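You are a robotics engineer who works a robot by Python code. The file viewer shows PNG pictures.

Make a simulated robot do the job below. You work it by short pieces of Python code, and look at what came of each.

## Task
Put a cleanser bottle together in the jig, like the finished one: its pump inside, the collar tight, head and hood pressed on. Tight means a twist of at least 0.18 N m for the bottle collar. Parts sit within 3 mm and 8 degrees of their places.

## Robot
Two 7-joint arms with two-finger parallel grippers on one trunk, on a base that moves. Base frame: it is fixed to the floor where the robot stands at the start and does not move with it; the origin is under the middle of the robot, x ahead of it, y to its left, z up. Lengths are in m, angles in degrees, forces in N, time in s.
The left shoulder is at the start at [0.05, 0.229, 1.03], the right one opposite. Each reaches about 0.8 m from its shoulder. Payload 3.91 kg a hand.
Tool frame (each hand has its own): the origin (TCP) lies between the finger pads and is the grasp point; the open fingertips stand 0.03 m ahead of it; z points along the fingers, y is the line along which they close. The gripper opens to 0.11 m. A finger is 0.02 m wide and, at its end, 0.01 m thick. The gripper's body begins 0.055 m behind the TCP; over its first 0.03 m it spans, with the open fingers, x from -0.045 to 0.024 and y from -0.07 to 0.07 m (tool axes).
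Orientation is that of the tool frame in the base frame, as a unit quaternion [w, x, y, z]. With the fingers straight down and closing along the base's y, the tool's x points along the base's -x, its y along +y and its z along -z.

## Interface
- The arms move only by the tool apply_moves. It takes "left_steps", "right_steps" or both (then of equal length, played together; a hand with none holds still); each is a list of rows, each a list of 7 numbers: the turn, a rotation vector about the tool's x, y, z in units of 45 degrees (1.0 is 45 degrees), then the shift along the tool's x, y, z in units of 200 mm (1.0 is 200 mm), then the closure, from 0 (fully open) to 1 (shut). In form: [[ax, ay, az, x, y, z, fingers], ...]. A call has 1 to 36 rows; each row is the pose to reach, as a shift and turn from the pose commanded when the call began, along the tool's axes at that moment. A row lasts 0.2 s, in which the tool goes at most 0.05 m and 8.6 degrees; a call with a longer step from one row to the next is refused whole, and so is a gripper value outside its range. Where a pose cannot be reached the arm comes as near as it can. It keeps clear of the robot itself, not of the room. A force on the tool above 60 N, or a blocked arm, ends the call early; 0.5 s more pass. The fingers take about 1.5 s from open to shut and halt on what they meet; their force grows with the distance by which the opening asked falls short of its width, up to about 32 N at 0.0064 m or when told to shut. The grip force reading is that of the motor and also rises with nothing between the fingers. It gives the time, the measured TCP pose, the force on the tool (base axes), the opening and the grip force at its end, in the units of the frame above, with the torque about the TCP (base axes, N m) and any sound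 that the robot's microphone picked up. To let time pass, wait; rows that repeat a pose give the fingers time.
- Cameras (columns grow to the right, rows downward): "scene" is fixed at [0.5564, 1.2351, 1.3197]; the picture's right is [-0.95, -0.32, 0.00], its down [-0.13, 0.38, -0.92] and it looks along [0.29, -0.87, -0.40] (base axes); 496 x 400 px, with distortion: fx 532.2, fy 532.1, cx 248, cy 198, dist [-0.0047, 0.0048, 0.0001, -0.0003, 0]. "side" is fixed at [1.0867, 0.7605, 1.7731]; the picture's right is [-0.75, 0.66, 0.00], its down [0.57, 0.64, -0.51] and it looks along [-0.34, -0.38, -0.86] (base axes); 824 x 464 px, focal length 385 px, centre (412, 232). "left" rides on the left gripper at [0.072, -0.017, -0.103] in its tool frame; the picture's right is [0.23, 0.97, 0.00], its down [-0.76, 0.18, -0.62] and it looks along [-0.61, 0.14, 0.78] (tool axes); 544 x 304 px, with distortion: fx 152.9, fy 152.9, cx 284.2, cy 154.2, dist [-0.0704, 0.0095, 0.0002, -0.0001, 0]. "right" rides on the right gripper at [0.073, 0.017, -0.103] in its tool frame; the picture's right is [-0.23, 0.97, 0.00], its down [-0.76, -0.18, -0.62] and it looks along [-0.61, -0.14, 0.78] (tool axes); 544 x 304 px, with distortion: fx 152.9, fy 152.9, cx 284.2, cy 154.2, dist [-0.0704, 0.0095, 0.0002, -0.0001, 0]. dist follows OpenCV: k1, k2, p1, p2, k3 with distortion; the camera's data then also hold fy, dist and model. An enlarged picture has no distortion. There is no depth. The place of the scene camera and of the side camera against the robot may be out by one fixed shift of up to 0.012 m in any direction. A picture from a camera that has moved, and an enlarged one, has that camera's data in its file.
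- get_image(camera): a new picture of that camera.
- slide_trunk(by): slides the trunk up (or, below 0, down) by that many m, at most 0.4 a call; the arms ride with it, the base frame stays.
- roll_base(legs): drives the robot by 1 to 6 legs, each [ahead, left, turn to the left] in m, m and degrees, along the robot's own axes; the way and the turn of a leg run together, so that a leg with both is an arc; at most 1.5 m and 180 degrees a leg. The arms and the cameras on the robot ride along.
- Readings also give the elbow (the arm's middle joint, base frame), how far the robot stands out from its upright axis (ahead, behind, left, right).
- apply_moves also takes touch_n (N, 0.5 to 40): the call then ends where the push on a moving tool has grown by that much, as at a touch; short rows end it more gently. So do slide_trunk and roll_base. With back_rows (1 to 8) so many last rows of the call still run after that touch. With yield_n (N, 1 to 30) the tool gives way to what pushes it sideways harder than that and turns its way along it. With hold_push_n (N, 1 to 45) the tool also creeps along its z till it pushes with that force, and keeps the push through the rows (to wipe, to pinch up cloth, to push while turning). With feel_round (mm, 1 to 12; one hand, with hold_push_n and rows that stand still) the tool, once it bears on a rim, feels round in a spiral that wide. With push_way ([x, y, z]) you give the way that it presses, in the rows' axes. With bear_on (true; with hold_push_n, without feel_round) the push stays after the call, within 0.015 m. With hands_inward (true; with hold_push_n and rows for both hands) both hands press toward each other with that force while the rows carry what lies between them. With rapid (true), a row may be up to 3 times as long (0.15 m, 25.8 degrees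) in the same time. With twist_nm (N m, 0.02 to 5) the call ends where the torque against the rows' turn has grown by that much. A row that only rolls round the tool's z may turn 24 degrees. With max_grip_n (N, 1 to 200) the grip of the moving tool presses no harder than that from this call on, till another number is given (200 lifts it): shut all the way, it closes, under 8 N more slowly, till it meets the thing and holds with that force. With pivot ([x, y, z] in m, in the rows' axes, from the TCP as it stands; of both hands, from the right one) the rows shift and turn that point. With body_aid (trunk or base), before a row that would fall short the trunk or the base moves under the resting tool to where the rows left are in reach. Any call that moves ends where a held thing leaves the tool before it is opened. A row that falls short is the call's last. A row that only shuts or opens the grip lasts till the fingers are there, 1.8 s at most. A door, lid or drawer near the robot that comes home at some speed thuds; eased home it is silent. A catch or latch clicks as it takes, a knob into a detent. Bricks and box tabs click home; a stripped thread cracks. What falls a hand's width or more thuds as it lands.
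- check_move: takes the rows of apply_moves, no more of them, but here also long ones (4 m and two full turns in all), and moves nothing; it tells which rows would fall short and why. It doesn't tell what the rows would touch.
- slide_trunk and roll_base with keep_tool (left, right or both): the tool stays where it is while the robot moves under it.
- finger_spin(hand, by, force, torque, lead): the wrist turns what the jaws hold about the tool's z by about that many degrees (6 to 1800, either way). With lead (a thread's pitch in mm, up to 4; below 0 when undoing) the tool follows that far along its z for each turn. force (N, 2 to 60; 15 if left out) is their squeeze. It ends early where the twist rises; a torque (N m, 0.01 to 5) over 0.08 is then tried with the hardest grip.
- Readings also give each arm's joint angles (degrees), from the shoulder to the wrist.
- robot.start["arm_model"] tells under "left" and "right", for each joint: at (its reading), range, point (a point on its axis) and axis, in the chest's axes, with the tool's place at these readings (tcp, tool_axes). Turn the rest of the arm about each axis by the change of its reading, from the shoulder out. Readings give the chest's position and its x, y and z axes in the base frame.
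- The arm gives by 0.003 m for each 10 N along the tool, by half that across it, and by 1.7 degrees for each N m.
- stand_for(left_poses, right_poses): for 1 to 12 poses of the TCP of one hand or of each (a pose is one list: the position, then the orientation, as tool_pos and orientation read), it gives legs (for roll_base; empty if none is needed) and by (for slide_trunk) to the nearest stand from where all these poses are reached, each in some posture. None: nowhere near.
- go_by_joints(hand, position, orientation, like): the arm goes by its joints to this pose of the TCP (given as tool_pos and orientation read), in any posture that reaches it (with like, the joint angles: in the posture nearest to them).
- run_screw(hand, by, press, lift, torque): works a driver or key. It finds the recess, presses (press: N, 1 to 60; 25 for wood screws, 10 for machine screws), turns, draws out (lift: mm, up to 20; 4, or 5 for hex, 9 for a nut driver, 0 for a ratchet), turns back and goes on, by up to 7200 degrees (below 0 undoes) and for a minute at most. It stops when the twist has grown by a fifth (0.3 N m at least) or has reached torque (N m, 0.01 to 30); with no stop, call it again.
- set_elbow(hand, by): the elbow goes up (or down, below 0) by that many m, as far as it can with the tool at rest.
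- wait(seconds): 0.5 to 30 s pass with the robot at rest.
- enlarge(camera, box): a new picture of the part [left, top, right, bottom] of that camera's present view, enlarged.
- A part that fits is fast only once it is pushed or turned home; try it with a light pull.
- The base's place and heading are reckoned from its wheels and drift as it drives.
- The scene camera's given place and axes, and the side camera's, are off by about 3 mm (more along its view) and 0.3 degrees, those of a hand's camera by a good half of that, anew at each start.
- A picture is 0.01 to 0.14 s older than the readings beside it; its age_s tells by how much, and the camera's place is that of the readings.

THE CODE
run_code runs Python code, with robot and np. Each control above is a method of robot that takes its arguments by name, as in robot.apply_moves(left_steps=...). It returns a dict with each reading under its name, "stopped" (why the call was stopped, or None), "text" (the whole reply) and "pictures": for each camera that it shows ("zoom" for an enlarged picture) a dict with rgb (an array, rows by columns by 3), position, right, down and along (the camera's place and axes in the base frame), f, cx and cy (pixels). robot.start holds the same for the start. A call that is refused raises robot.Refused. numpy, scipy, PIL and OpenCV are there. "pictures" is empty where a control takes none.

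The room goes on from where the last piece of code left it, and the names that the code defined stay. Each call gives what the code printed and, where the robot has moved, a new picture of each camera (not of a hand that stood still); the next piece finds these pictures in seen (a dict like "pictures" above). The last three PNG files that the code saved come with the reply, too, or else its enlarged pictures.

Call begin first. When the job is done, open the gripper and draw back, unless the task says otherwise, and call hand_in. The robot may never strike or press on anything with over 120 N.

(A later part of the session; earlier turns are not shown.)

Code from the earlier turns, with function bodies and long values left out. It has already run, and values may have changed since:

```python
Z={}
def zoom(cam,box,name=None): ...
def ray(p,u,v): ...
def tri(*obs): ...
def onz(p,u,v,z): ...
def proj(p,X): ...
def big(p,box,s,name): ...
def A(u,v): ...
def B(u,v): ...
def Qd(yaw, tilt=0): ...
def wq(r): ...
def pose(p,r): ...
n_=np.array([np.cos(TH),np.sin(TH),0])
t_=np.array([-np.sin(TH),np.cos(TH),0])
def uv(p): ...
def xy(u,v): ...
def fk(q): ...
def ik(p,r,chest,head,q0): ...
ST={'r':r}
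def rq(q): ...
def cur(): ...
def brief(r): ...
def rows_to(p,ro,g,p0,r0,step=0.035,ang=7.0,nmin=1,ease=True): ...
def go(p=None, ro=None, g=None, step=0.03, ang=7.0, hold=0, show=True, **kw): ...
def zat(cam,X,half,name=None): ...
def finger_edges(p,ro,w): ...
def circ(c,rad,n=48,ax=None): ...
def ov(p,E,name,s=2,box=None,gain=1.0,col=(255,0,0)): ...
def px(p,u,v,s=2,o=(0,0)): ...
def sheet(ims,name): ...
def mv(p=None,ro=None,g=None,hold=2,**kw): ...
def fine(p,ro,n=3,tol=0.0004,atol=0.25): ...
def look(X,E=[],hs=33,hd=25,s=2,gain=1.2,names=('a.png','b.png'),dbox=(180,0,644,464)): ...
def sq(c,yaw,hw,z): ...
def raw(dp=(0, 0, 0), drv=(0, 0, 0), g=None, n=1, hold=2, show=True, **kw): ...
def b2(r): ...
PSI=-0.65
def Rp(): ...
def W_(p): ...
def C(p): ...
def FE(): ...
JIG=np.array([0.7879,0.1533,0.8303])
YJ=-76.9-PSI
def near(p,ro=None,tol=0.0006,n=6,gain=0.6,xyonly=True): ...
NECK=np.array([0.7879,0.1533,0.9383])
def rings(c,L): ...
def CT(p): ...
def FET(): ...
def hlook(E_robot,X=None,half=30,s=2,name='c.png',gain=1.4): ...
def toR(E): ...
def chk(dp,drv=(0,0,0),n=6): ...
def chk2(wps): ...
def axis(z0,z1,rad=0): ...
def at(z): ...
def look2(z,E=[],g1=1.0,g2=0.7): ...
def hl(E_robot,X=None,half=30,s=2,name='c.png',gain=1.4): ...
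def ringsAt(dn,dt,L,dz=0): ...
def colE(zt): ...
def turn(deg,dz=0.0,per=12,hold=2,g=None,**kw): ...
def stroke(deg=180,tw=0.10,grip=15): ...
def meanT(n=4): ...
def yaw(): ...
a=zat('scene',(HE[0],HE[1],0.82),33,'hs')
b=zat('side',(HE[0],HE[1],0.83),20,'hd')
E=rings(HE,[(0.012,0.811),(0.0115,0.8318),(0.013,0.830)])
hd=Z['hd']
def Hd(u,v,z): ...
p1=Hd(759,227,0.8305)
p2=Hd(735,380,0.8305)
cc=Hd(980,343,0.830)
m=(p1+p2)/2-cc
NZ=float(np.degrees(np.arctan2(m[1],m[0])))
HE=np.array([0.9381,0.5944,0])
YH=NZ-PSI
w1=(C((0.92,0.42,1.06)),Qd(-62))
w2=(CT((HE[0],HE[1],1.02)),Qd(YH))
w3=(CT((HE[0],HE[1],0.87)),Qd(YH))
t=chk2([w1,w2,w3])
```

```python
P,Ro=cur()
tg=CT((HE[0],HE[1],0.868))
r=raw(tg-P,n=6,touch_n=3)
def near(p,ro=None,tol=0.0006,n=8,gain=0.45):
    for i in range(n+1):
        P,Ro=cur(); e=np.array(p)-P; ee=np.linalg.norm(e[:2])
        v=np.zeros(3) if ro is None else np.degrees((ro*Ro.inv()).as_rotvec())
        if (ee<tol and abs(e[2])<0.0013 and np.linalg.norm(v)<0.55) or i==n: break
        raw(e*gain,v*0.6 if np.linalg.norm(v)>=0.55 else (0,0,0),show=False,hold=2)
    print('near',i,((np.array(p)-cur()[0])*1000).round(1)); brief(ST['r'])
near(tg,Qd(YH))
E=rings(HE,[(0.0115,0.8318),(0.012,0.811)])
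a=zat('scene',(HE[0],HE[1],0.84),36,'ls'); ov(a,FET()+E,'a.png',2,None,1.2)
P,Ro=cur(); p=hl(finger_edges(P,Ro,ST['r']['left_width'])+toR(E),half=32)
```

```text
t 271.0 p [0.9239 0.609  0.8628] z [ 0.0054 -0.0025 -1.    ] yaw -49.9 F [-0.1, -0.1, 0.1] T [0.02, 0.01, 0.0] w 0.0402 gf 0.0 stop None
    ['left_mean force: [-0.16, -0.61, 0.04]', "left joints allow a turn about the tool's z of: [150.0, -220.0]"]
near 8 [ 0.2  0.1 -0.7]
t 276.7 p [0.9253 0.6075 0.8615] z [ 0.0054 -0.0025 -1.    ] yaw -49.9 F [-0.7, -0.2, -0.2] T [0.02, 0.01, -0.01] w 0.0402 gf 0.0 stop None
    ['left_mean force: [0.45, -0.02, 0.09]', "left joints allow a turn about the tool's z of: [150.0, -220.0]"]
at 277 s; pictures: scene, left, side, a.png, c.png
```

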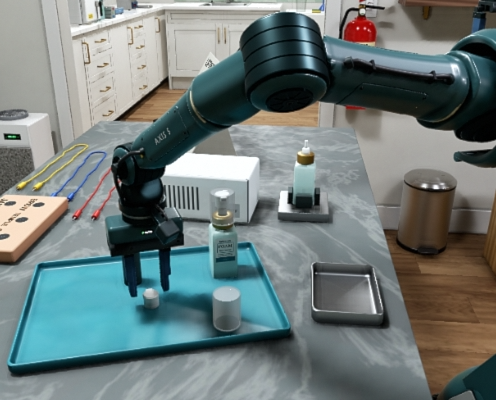

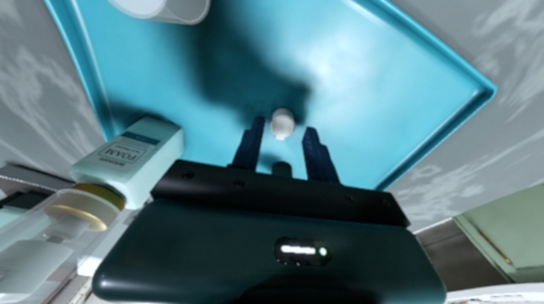

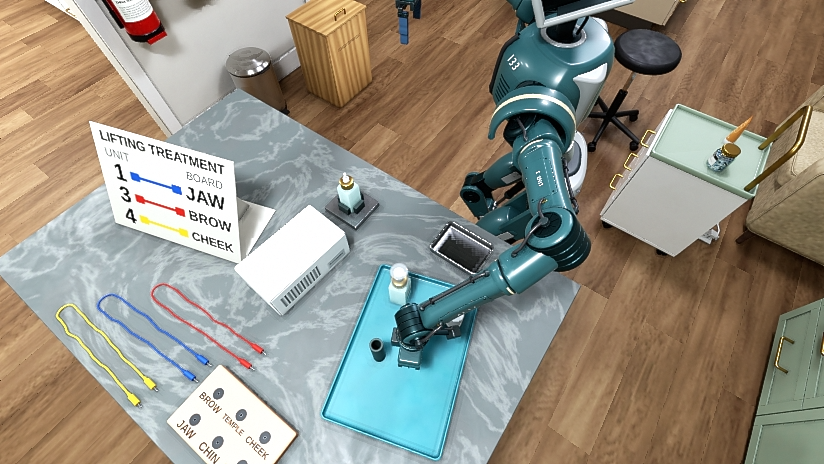

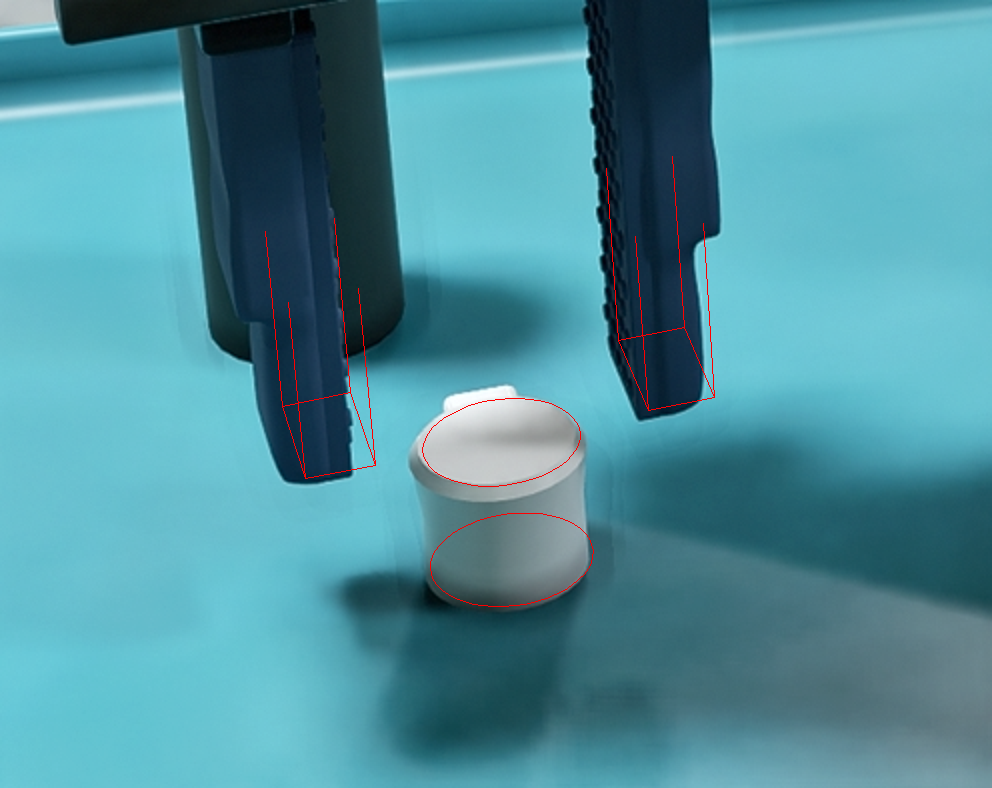

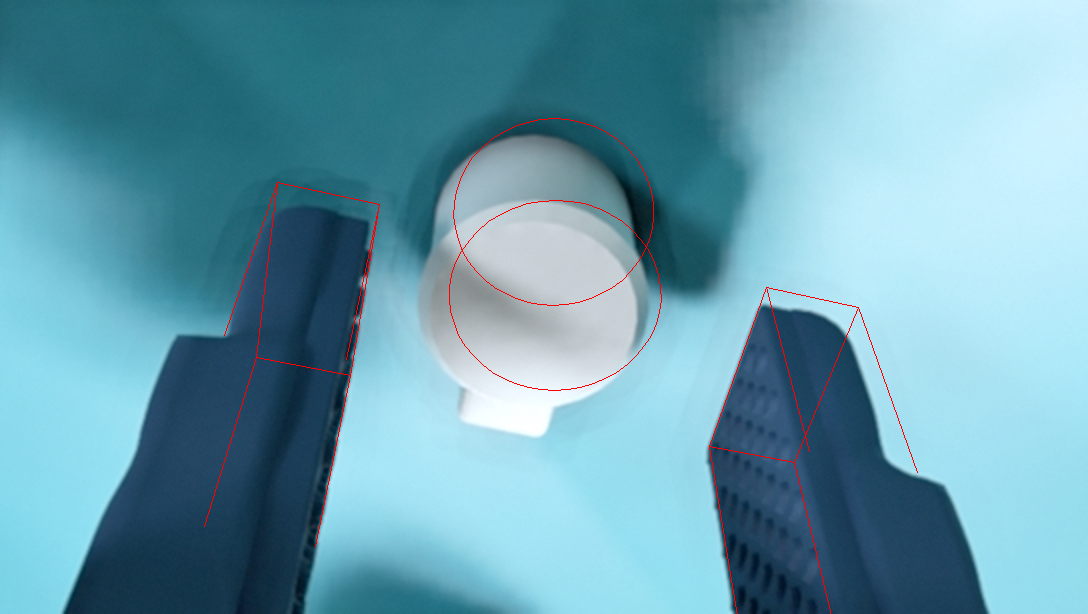

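```python
P,Ro=cur()
tg=P+Ro.apply([-0.0005,-0.0017,0]); tg[2]=CT((HE[0],HE[1],0.846))[2]
r=raw(tg-P,n=6,g=1-0.035/0.11,touch_n=3)
near(tg)
a=zat('scene',(HE[0],HE[1],0.83),33,'ls'); ov(a,[],'a.png',2,(100,60,400,320),1.2)
p=hl([],half=30)
```

```text
t 278.5 p [0.925  0.6064 0.8388] z [ 0.0054 -0.0025 -1.    ] yaw -49.9 F [0.5, 0.2, 0.3] T [-0.01, -0.01, 0.02] w 0.0354 gf 0.0 stop None
    ['left_mean force: [-0.11, -0.37, -0.23]', "left joints allow a turn about the tool's z of: [150.0, -220.0]"]
near 6 [ 0.3  0.2 -1.1]
t 282.7 p [0.924  0.6058 0.8399] z [ 0.0054 -0.0025 -1.    ] yaw -49.9 F [0.3, -0.5, 0.4] T [-0.01, 0.01, 0.0] w 0.0354 gf 0.2 stop None
    ['left_mean force: [-0.15, 0.13, 0.15]', "left joints allow a turn about the tool's z of: [150.0, -220.0]"]
at 283 s; pictures: scene, left, side, a.png, c.png
```

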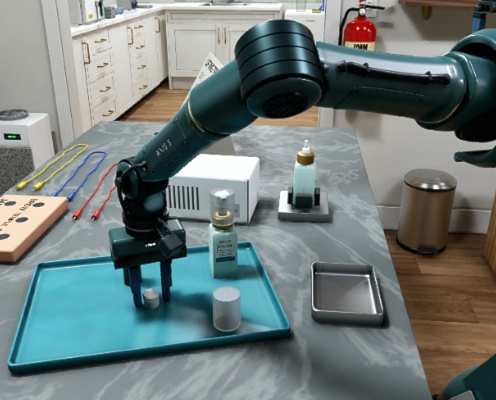

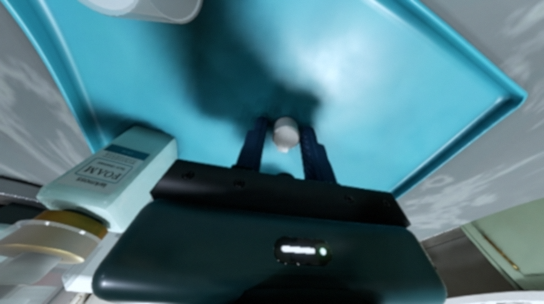

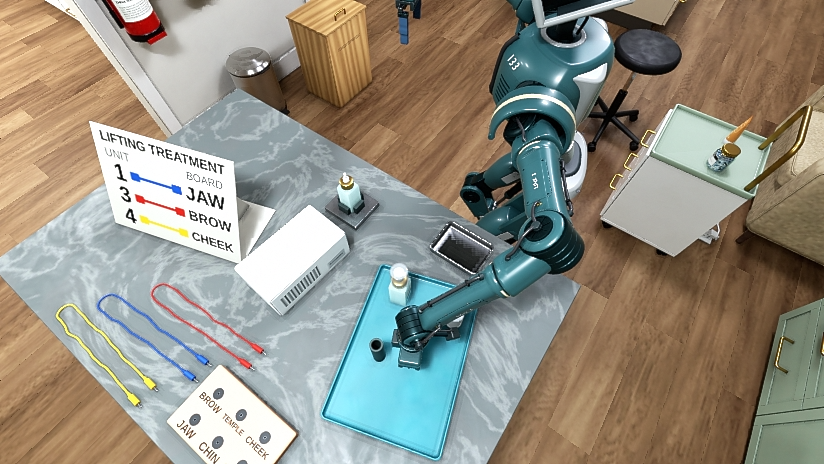

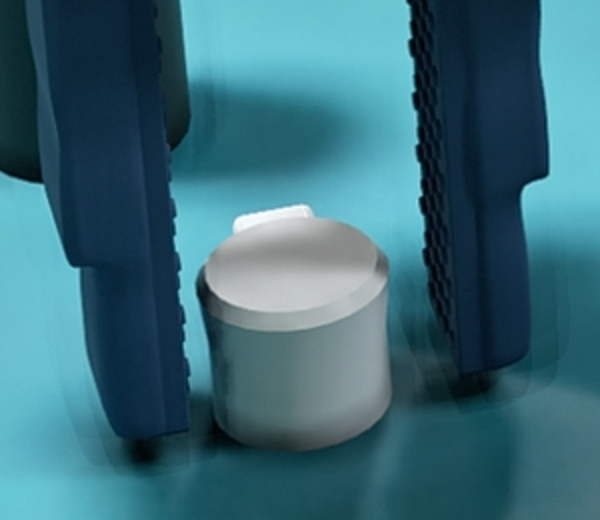

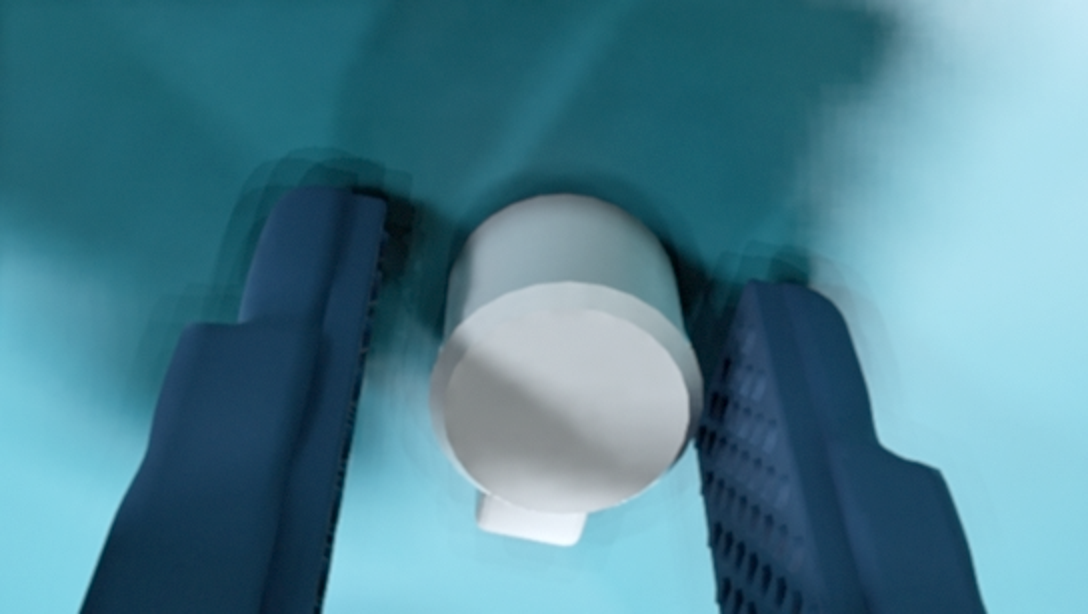

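```python
P,Ro=cur()
tg=P+Ro.apply([0,0.001,0.0005])
near(tg,tol=0.0005)
r=raw(g=1-0.030/0.11,hold=1)
r=raw(g=1.0,hold=4,max_grip_n=7)
r=raw(g=1.0,hold=3,max_grip_n=18)
GH=cur()
a=zat('scene',(HE[0],HE[1],0.83),33,'ls'); ov(a,rings(HE,[(0.0115,0.8318),(0.012,0.811)]),'a.png',2,(100,60,400,320),1.2)
if 0.021<r['left_width']<0.028:
    r=raw((0,0,0.02),n=3); r=raw((0,0,0.18),n=8)
p=hl([],half=30)
```

```text
near 8 [0.3 1.2 1.1]
t 288.4 p [0.9245 0.6052 0.8383] z [ 0.0054 -0.0025 -1.    ] yaw -49.9 F [0.3, -0.7, -0.6] T [-0.03, 0.03, -0.02] w 0.0354 gf 0.1 stop None
    ['left_mean force: [0.45, -0.12, 0.34]', "left joints allow a turn about the tool's z of: [150.0, -220.0]"]
t 289.2 p [0.9241 0.6058 0.8382] z [ 0.0054 -0.0025 -1.    ] yaw -49.9 F [0.3, 0.0, -0.8] T [0.0, 0.03, -0.02] w 0.0303 gf 0.0 stop None
    ['left_mean force: [-0.14, -0.11, 0.21]', "left joints allow a turn about the tool's z of: [150.0, -220.0]"]
t 291.0 p [0.9241 0.6057 0.8382] z [ 0.0054 -0.0025 -1.    ] yaw -49.9 F [-1.0, -0.1, -0.3] T [-0.04, 0.02, 0.01] w 0.0251 gf 4.9 stop None
    ['left_mean force: [-0.13, 0.08, 0.1]', "left joints allow a turn about the tool's z of: [150.0, -220.0]"]
t 291.9 p [0.9241 0.6057 0.8382] z [ 0.0054 -0.0025 -1.    ] yaw -49.9 F [0.1, -0.2, 1.1] T [0.0, 0.03, 0.02] w 0.0246 gf 18.4 stop None
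    ['left_mean force: [-0.07, -0.11, -0.12]', "left joints allow a turn about the tool's z of: [150.0, -220.0]"]
t 293.0 p [0.9247 0.6076 0.859 ] z [ 0.0054 -0.0025 -1.    ] yaw -49.9 F [0.4, -0.5, 0.1] T [0.04, 0.01, 0.0] w 0.0246 gf 18.1 stop None
    ['left_mean force: [-0.28, -0.13, 0.11]', "left joints allow a turn about the tool's z of: [150.0, -220.0]"]
t 295.2 p [0.925  0.6052 1.0395] z [ 0.0036 -0.0017 -1.    ] yaw -49.9 F [0.0, 0.0, -0.3] T [0.01, -0.01, -0.02] w 0.0246 gf 17.9 stop None
    ['left_mean force: [0.13, -0.39, 0.29]', "left joints allow a turn about the tool's z of: [150.0, -220.0]"]
at 295 s; pictures: scene, left, side, a.png, c.png
```

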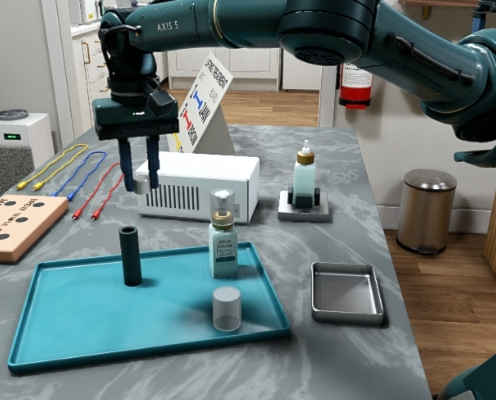

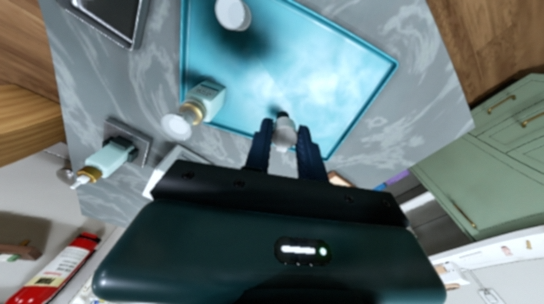

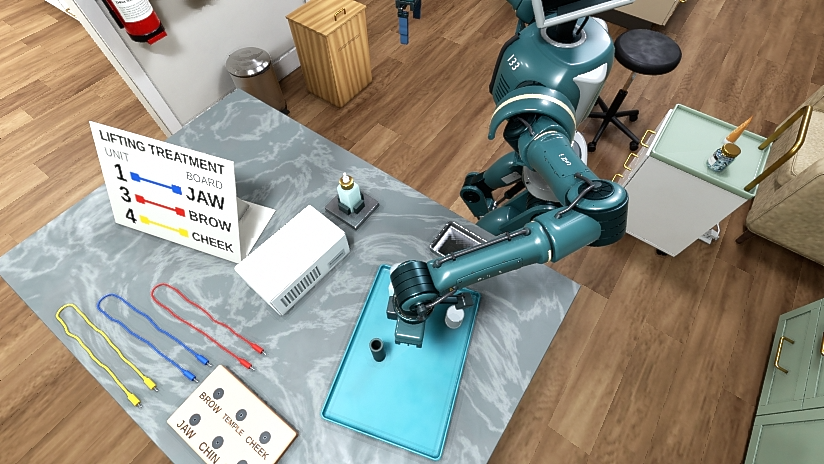

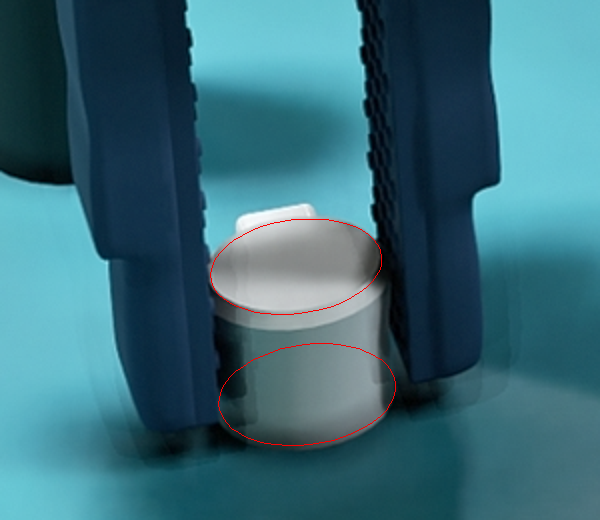

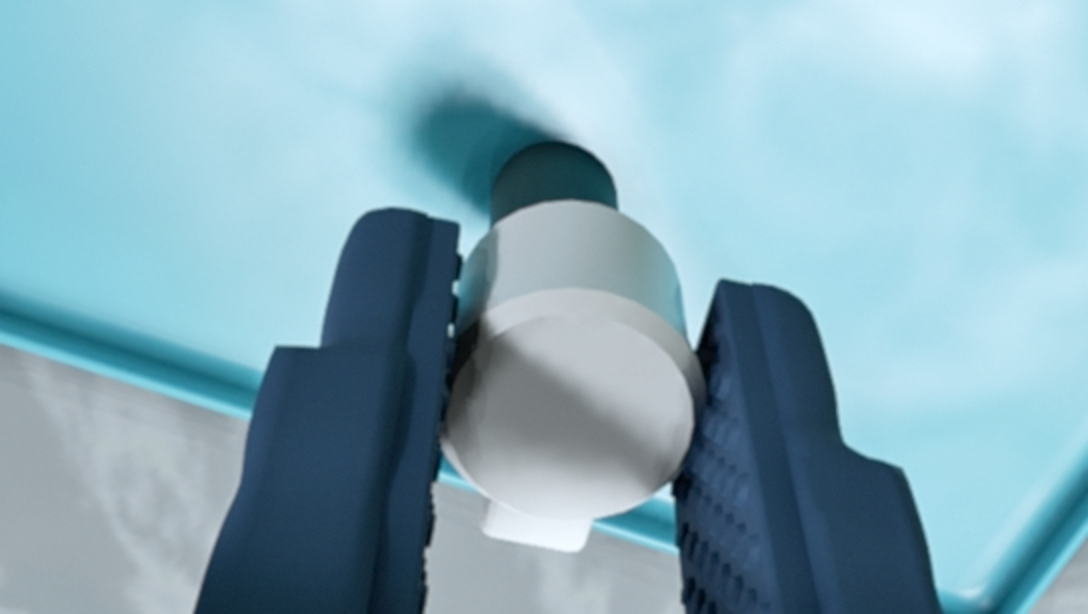

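```python
w1=(C((0.93,0.42,1.06)),Qd(-62)); w2=(C((NECK[0],NECK[1],1.06)),Qd(YJ))
t=chk2([w1,w2])
if t.startswith('every'):
    r=mv(*w1); r=mv(*w2,step=0.025)
    r=mv(C((NECK[0],NECK[1],1.016)),Qd(YJ),step=0.015)
    near(C((NECK[0],NECK[1],1.016)),Qd(YJ))
zt=W_(cur()[0])[2]
def headE(zb,dn=0,dt=0): return ringsAt(dn,dt,[(0.012,zb),(0.0115,zb+0.021)])
a,b=look2(0.98,headE(zt-0.0335),0.9,0.8)
b2_=zat('side',(JIG[0],JIG[1],0.885),24,'ld')
ov(b2_,sq(NECK,11,0.023,0.9175)+sq(NECK,11,0.023,0.832),'b.png',2,(220,0,620,464),0.7)
```

```text
every row is in reach
t 296.8 p [0.9219 0.4343 1.0515] z [ 0.0021  0.0034 -1.    ] yaw -61.75 F [-0.4, 0.3, 0.1] T [0.03, -0.01, 0.01] w 0.0246 gf 18.6 stop None
    ['left_mean force: [0.59, -0.13, -0.08]', "left joints allow a turn about the tool's z of: [160.0, -210.0]"]
    q [23.8, 105.5, -22.0, 90.6, 103.9, -92.5, -10.5] ch [0.2574, 0.3918, 1.1473]
t 300.0 p [0.7805 0.1659 1.054 ] z [-0.0028 -0.0003 -1.    ] yaw -76.51 F [0.4, 0.6, -0.8] T [0.01, 0.01, 0.01] w 0.0246 gf 18.7 stop None
    ['left_mean force: [-0.28, -0.56, -0.13]', "left joints allow a turn about the tool's z of: [180.0, -170.0]"]
    q [-40.4, 136.3, 34.8, 93.5, 123.9, -74.6, 8.0] ch [0.2575, 0.3916, 1.1469]
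t 301.3 p [0.7835 0.1651 1.0066] z [-0.0028 -0.0003 -1.    ] yaw -76.51 F [0.6, 0.0, -0.2] T [0.01, -0.03, -0.01] w 0.0246 gf 18.7 stop None
    ['left_mean force: [-0.02, -0.27, -0.92]', "left joints allow a turn about the tool's z of: [180.0, -170.0]"]
    q [-45.1, 136.0, 33.3, 95.1, 121.0, -68.5, 9.3] ch [0.2575, 0.3916, 1.1469]
near 8 [ 0.4 -0.  -0.8]
t 307.0 p [0.7815 0.1646 1.0093] z [-0.0056 -0.0007 -1.    ] yaw -76.03 F [-0.8, 0.3, -0.2] T [-0.01, 0.02, 0.01] w 0.0246 gf 18.3 stop None
    ['left_mean force: [-0.38, 0.26, 0.54]', "left joints allow a turn about the tool's z of: [190.0, -170.0]"]
at 307 s; pictures: scene, left, side, a.png, b.png
```

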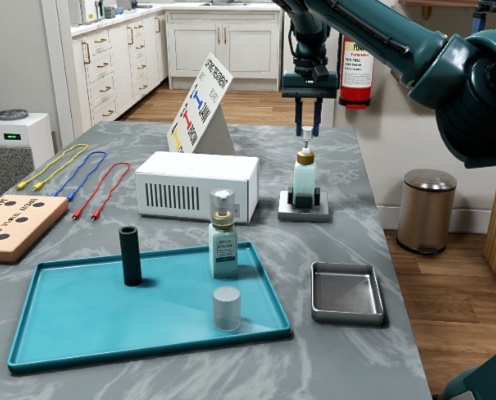

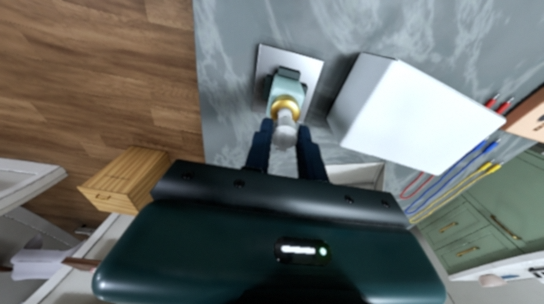

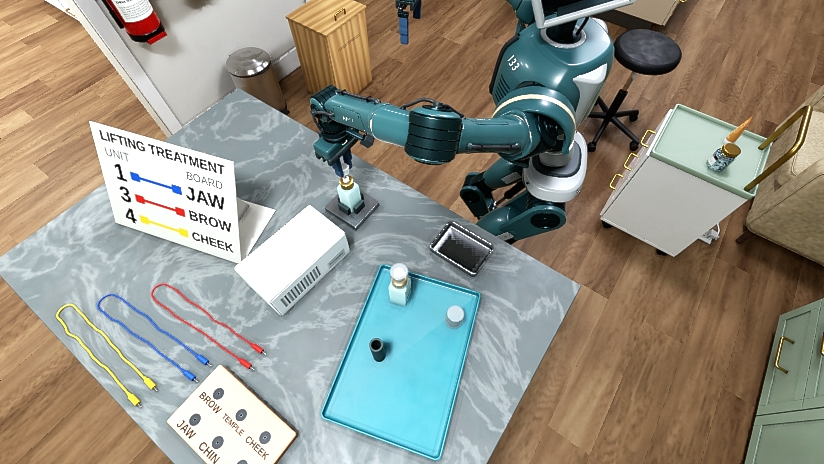

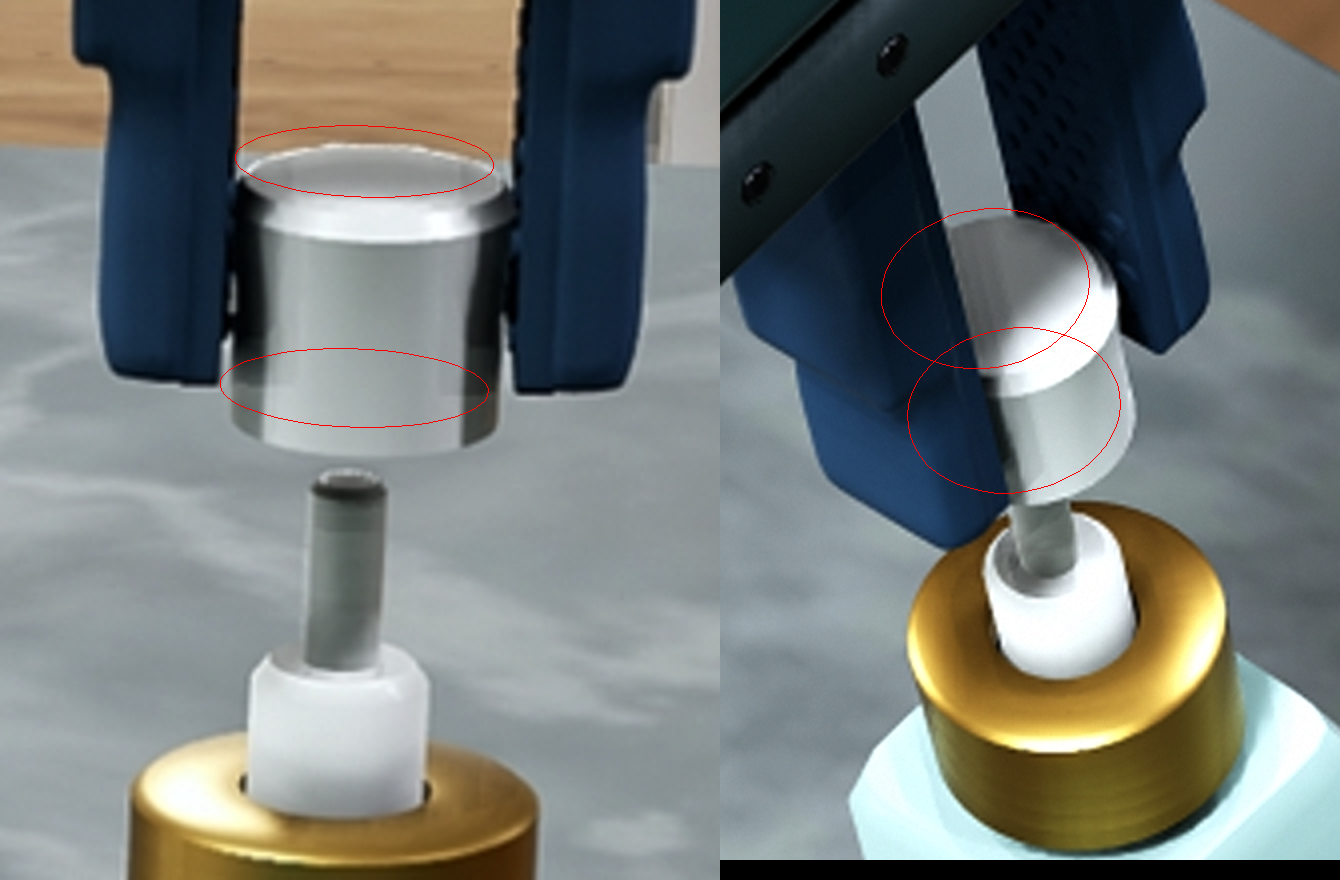

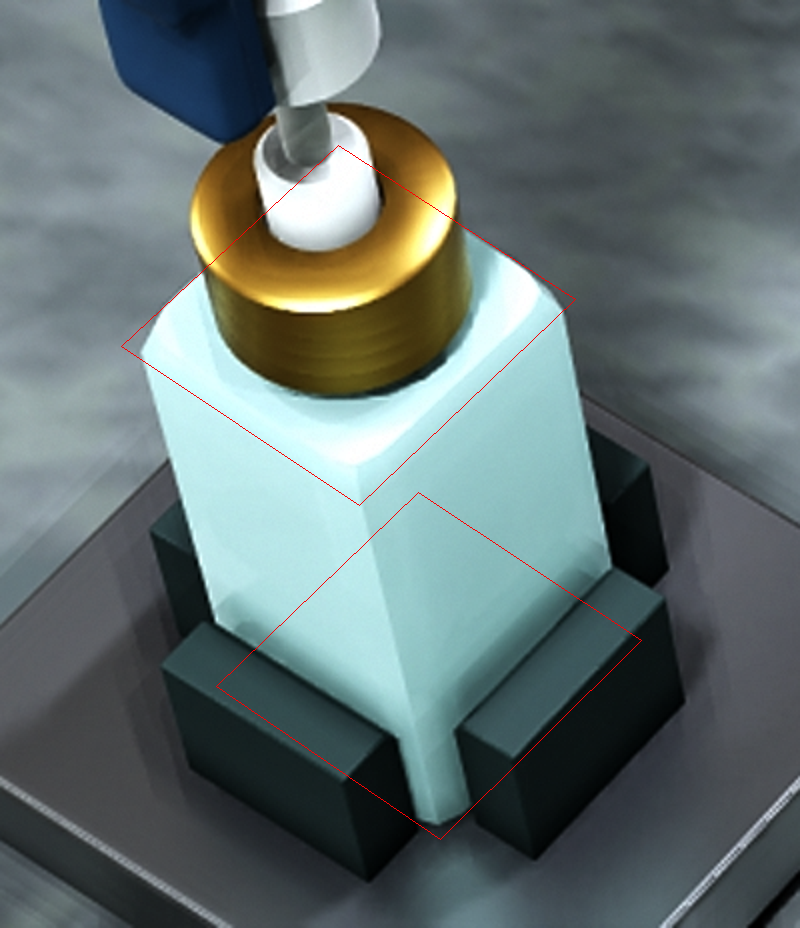

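```python
YF=-169.5+0.4-PSI
tg=C((NECK[0],NECK[1],1.0145))+0.0012*n_
r=mv(tg,Qd(YF),ang=8)
near(tg,Qd(YF))
zt=W_(cur()[0])[2]
a,b=look2(0.98,headE(zt-0.0355),0.9,0.9)
```

```text
t 309.9 p [0.7825 0.1652 1.0075] z [ 0.0064 -0.0034 -1.    ] yaw -168.41 F [0.6, 0.0, 0.4] T [0.0, 0.01, -0.02] w 0.0246 gf 18.6 stop None
    ['left_mean force: [0.25, 0.02, 0.43]', "left joints allow a turn about the tool's z of: [90.0, -260.0]"]
    q [-51.4, 130.7, 44.3, 95.5, 112.9, -74.5, -78.8] ch [0.2576, 0.3915, 1.1469]
near 3 [-0.2 -0.5  1.3]
t 312.0 p [0.7832 0.1654 1.0057] z [ 0.0084 -0.0032 -1.    ] yaw -168.41 F [0.6, -0.5, -0.7] T [-0.01, -0.02, -0.01] w 0.0246 gf 18.6 stop None
    ['left_mean force: [-0.11, -0.06, -0.34]', "left joints allow a turn about the tool's z of: [90.0, -260.0]"]
at 312 s; pictures: scene, left, side, a.png
```

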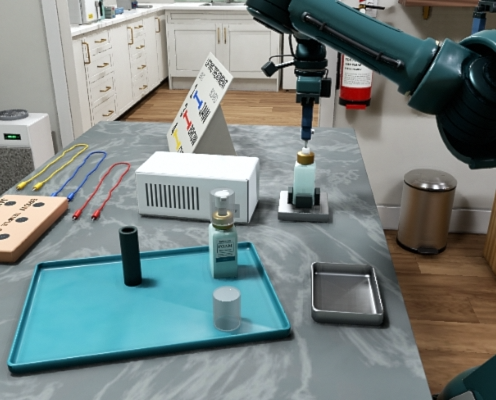

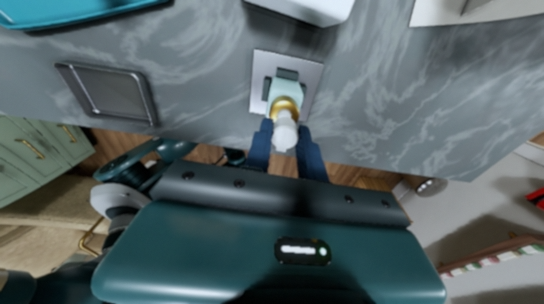

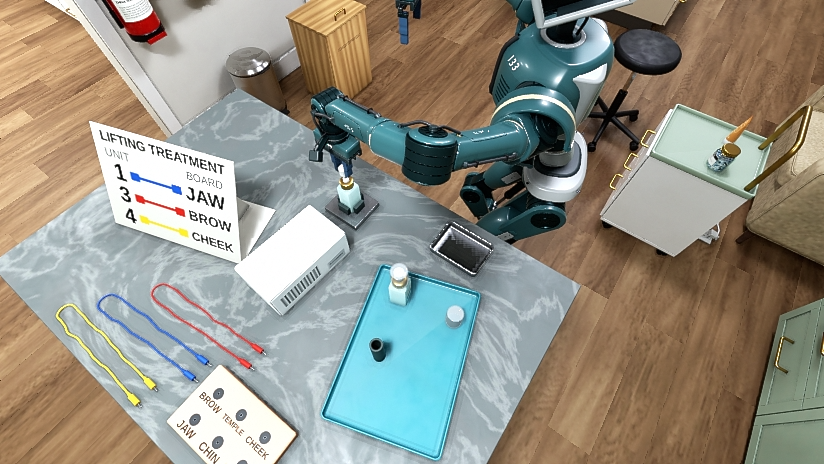

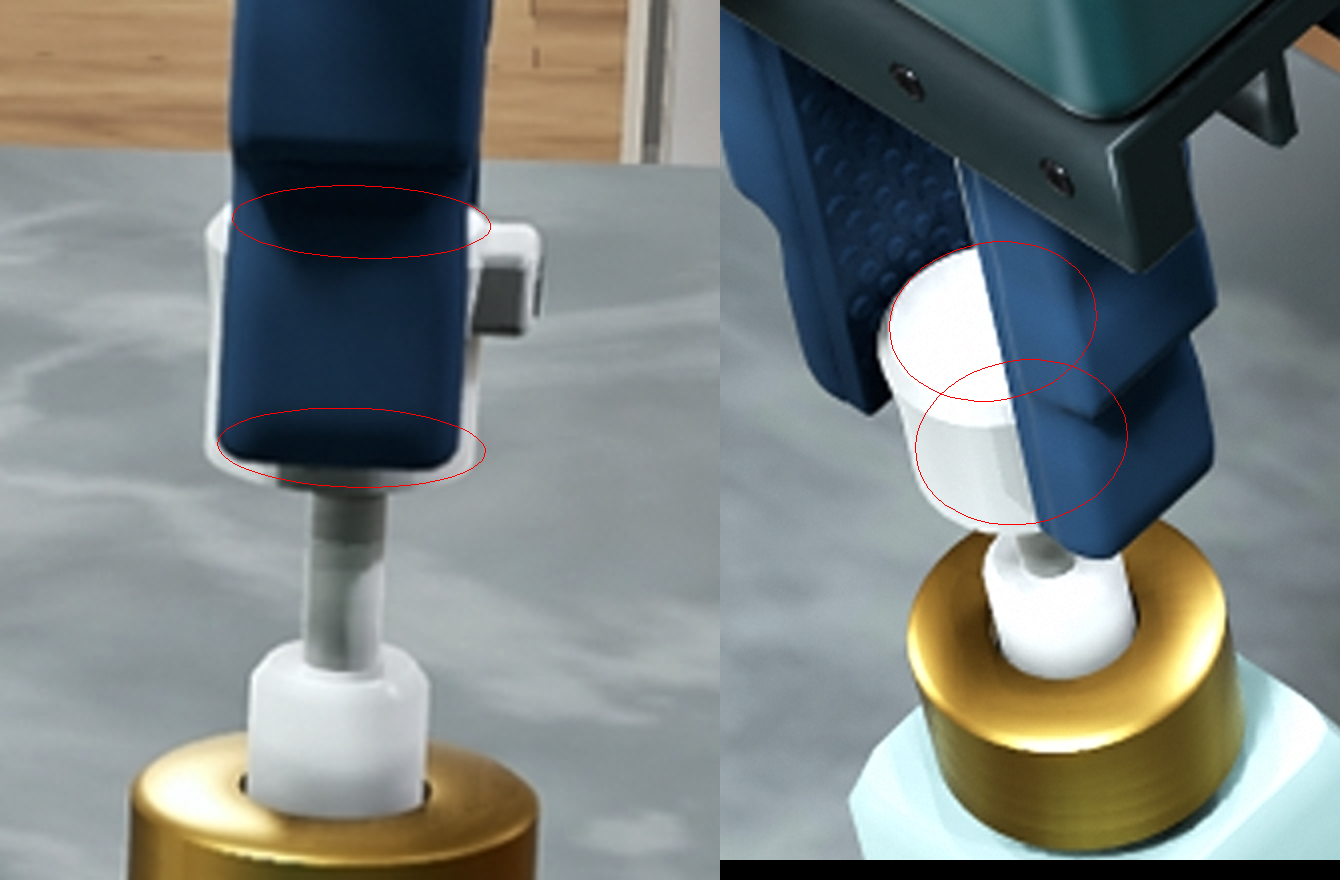

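```python
AX=cur()[0]-0.0009*n_+0.0003*t_
raw((0,0,0),drv=(0.1,0.3,0),show=False)
near(at(1.0135),tol=0.0004)
r=raw((0,0,-0.016),n=16,touch_n=3)
zt=W_(cur()[0])[2]; print('head bottom',zt-0.0355)
a,b=look2(0.97,headE(zt-0.0355),0.9,0.9)
```

```text
near 8 [ 0.3 -1.3 -0.2]
t 318.3 p [0.782  0.1668 1.0062] z [-0.0024  0.0038 -1.    ] yaw -168.41 F [-0.3, -0.2, -0.1] T [-0.02, -0.04, -0.02] w 0.0246 gf 18.5 stop None
    ['left_mean force: [-0.45, 0.37, 0.16]', "left joints allow a turn about the tool's z of: [90.0, -260.0]"]
t 320.7 p [0.7821 0.1656 0.9993] z [-0.0024  0.0038 -1.    ] yaw -168.29 F [-0.2, -0.1, -0.3] T [-0.01, 0.0, 0.01] w 0.0246 gf 18.9 stop stopped in row 9 (left hand): the force on the tool changed by as much as was asked; the commanded pose now lies on the row's line, as far along as the tool got
    ["left joints allow a turn about the tool's z of: [90.0, -260.0]", "stopped in row 9 (left hand): the force on the tool changed by as much as was asked; the commanded pose now lies on the row's line, as far along as the tool got"]
head bottom 0.9712999999999999
at 321 s; pictures: scene, left, side, a.png
```

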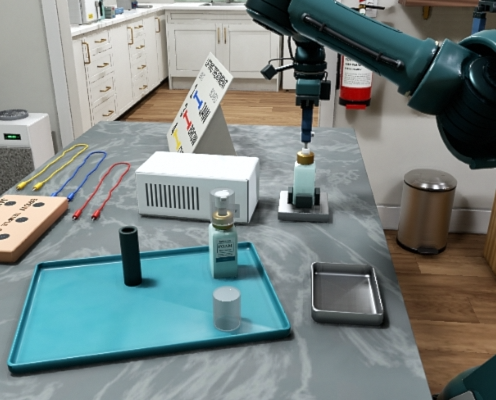

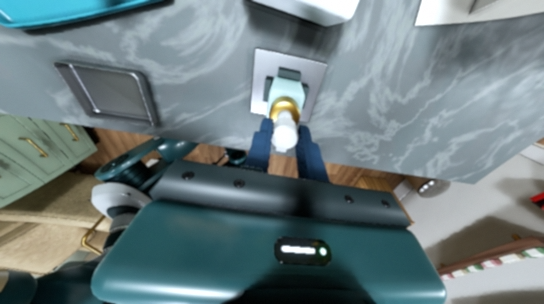

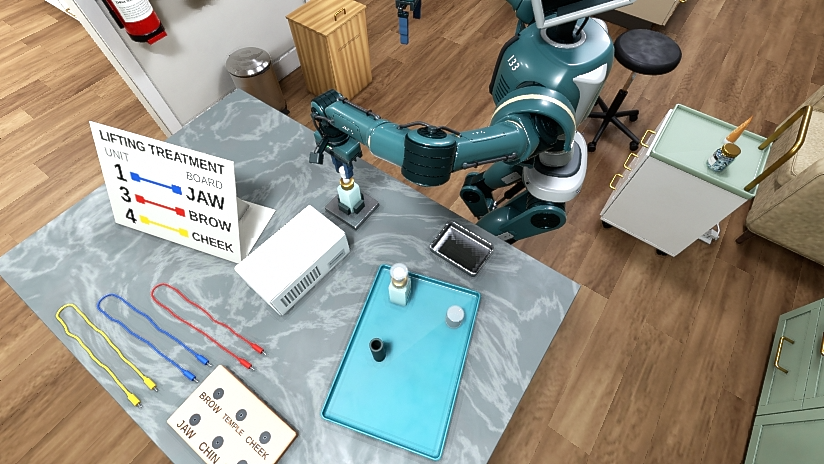

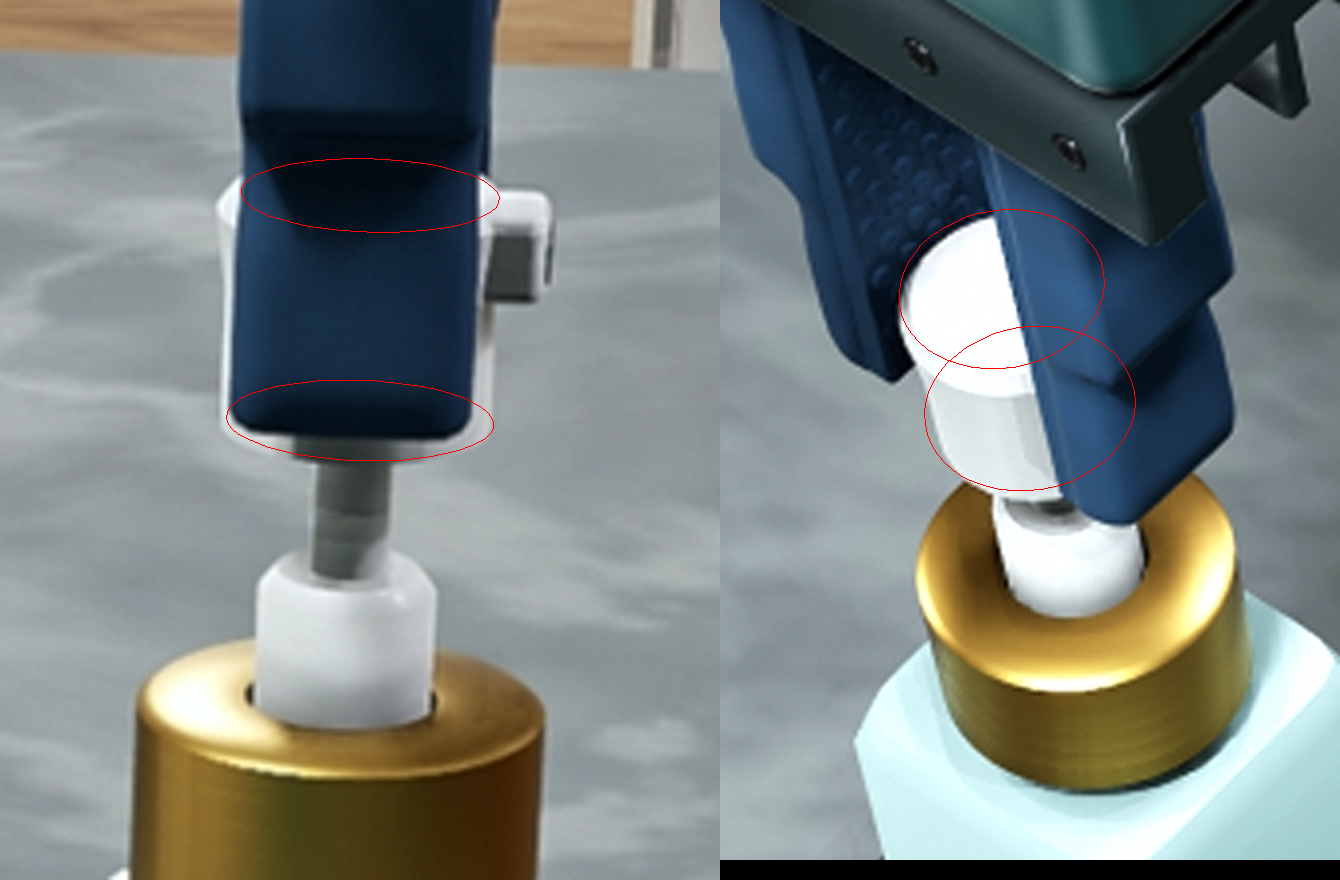

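```python
r=raw(-0.0006*t_,g=1.0,hold=3,max_grip_n=30)
r=raw((0,0,-0.011),n=16,touch_n=8)
zt=W_(cur()[0])[2]; print('head bottom',zt-0.0355)
a,b=look2(0.97,headE(0.9632),0.9,0.9)
```

```text
t 321.5 p [0.7821 0.1655 0.9993] z [-0.0024  0.0038 -1.    ] yaw -168.41 F [-0.1, -0.3, 0.2] T [-0.03, 0.0, 0.01] w 0.0241 gf 30.9 stop None
    ['left_mean force: [0.04, 0.14, 0.12]', "left joints allow a turn about the tool's z of: [90.0, -260.0]"]
t 324.9 p [0.7816 0.1646 0.995 ] z [ 0.002   0.0002 -1.    ] yaw -168.18 F [0.6, -0.1, 0.3] T [-0.04, 0.02, 0.01] w 0.0241 gf 30.7 stop stopped in row 14 (left hand): the force on the tool changed by as much as was asked; the commanded pose now lies on the row's line, as far along as the tool got
    ["left joints allow a turn about the tool's z of: [90.0, -260.0]", "stopped in row 14 (left hand): the force on the tool changed by as much as was asked; the commanded pose now lies on the row's line, as far along as the tool got"]
head bottom 0.967
at 325 s; pictures: scene, left, side, a.png
```

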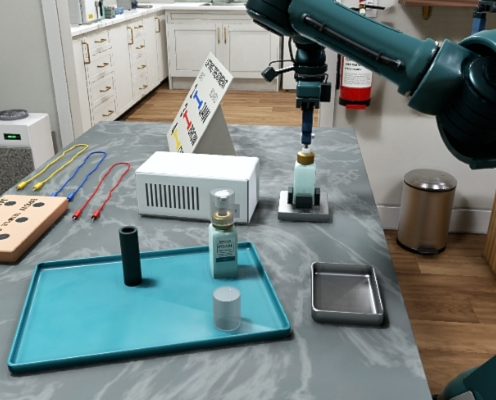

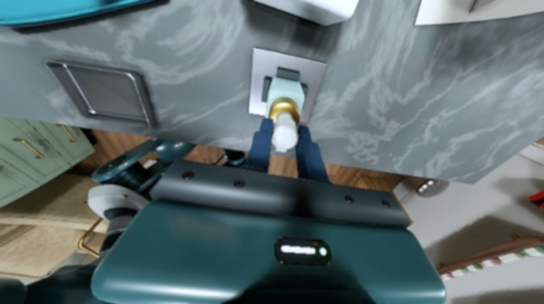

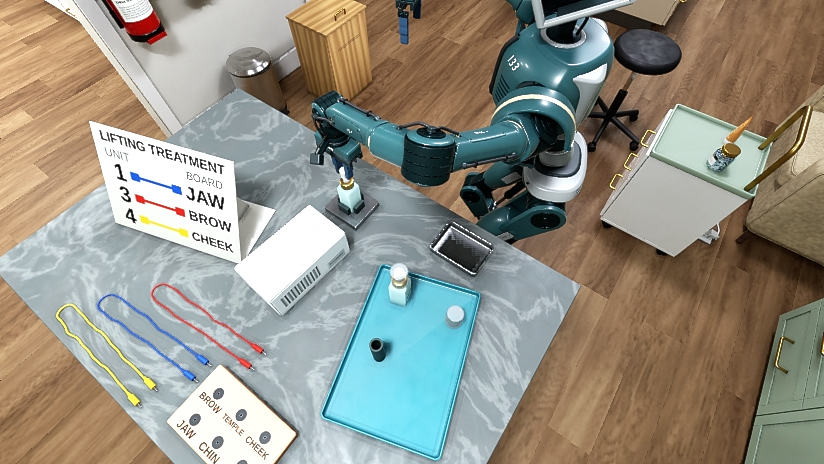

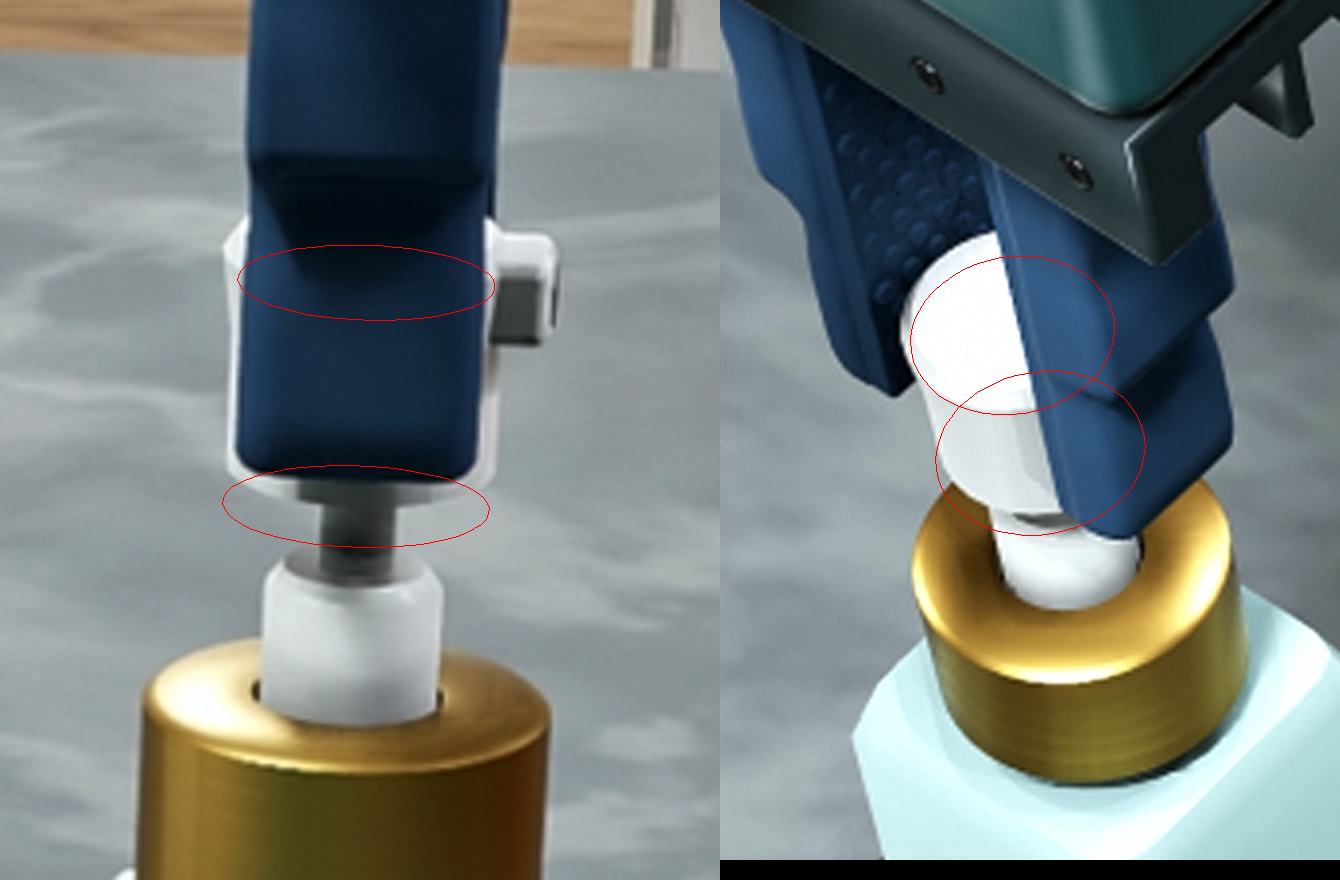

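```python
def press(fmax,step=0.0012,nmax=16):
    for k in range(nmax):
        r=raw((0,0,-step),n=1,hold=3,show=False)
        F=r['left_mean force'] if 'left_mean force' in r else r['left_wrist_force']
        ex=[l for l in r['text'].split('\n') if not l.startswith(('clock','left_','left joints','right_','trunk','robot x','stands','chest'))]
        print(k,W_(cur()[0]).round(4),F,r['left_wrist_torque'],r['left_width'],ex)
        if F[2]>fmax or r['stopped']: break
press(24)
a,b=look2(0.97,headE(0.9632),0.9,0.9)
```

```text
0 [0.7876 0.1535 1.0025] [0.3, -0.16, 2.41] [0.01, -0.04, 0.01] 0.0241 []
1 [0.7877 0.1529 1.0024] [0.94, -0.57, 4.24] [0.0, -0.04, -0.01] 0.0241 []
2 [0.7883 0.1528 1.003 ] [0.73, 0.63, 6.7] [-0.01, -0.01, 0.01] 0.0241 []
3 [0.7884 0.1527 1.003 ] [1.22, 1.03, 8.34] [0.02, -0.04, 0.02] 0.0241 []
4 [0.7883 0.1529 1.0027] [1.1, 0.24, 9.37] [-0.01, -0.09, -0.01] 0.0241 []
5 [0.7885 0.1534 0.9998] [1.25, -0.32, 9.23] [-0.02, -0.08, 0.01] 0.0241 []
6 [0.7884 0.1521 0.9986] [0.15, -0.49, 7.82] [0.02, 0.01, -0.01] 0.0241 ['heard: snap']
7 [0.7883 0.1522 0.9984] [-0.53, -0.85, 8.18] [-0.02, 0.04, 0.0] 0.0241 []
8 [0.7883 0.1522 0.9982] [-0.15, -0.78, 11.14] [-0.03, 0.0, 0.0] 0.0241 []
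9 [0.7881 0.1521 0.9981] [1.14, 0.14, 12.8] [-0.01, -0.06, 0.03] 0.0241 []
10 [0.788  0.1521 0.998 ] [1.45, 0.49, 15.35] [0.0, -0.01, -0.04] 0.0241 []
11 [0.7879 0.152  0.998 ] [1.75, 0.98, 17.04] [0.04, -0.01, 0.02] 0.0241 []
12 [0.788  0.152  0.9979] [0.12, 0.89, 18.52] [0.05, -0.03, 0.02] 0.0241 []
13 [0.788  0.1519 0.9979] [0.03, 1.21, 20.56] [0.05, 0.02, -0.01] 0.0241 []
14 [0.7881 0.152  0.9974] [0.23, 1.82, 23.04] [0.02, 0.01, 0.0] 0.0242 []
15 [0.7881 0.1518 0.9969] [-0.12, 1.99, 23.11] [0.05, 0.01, 0.01] 0.0242 []
at 339 s; pictures: scene, left, side, a.png
```

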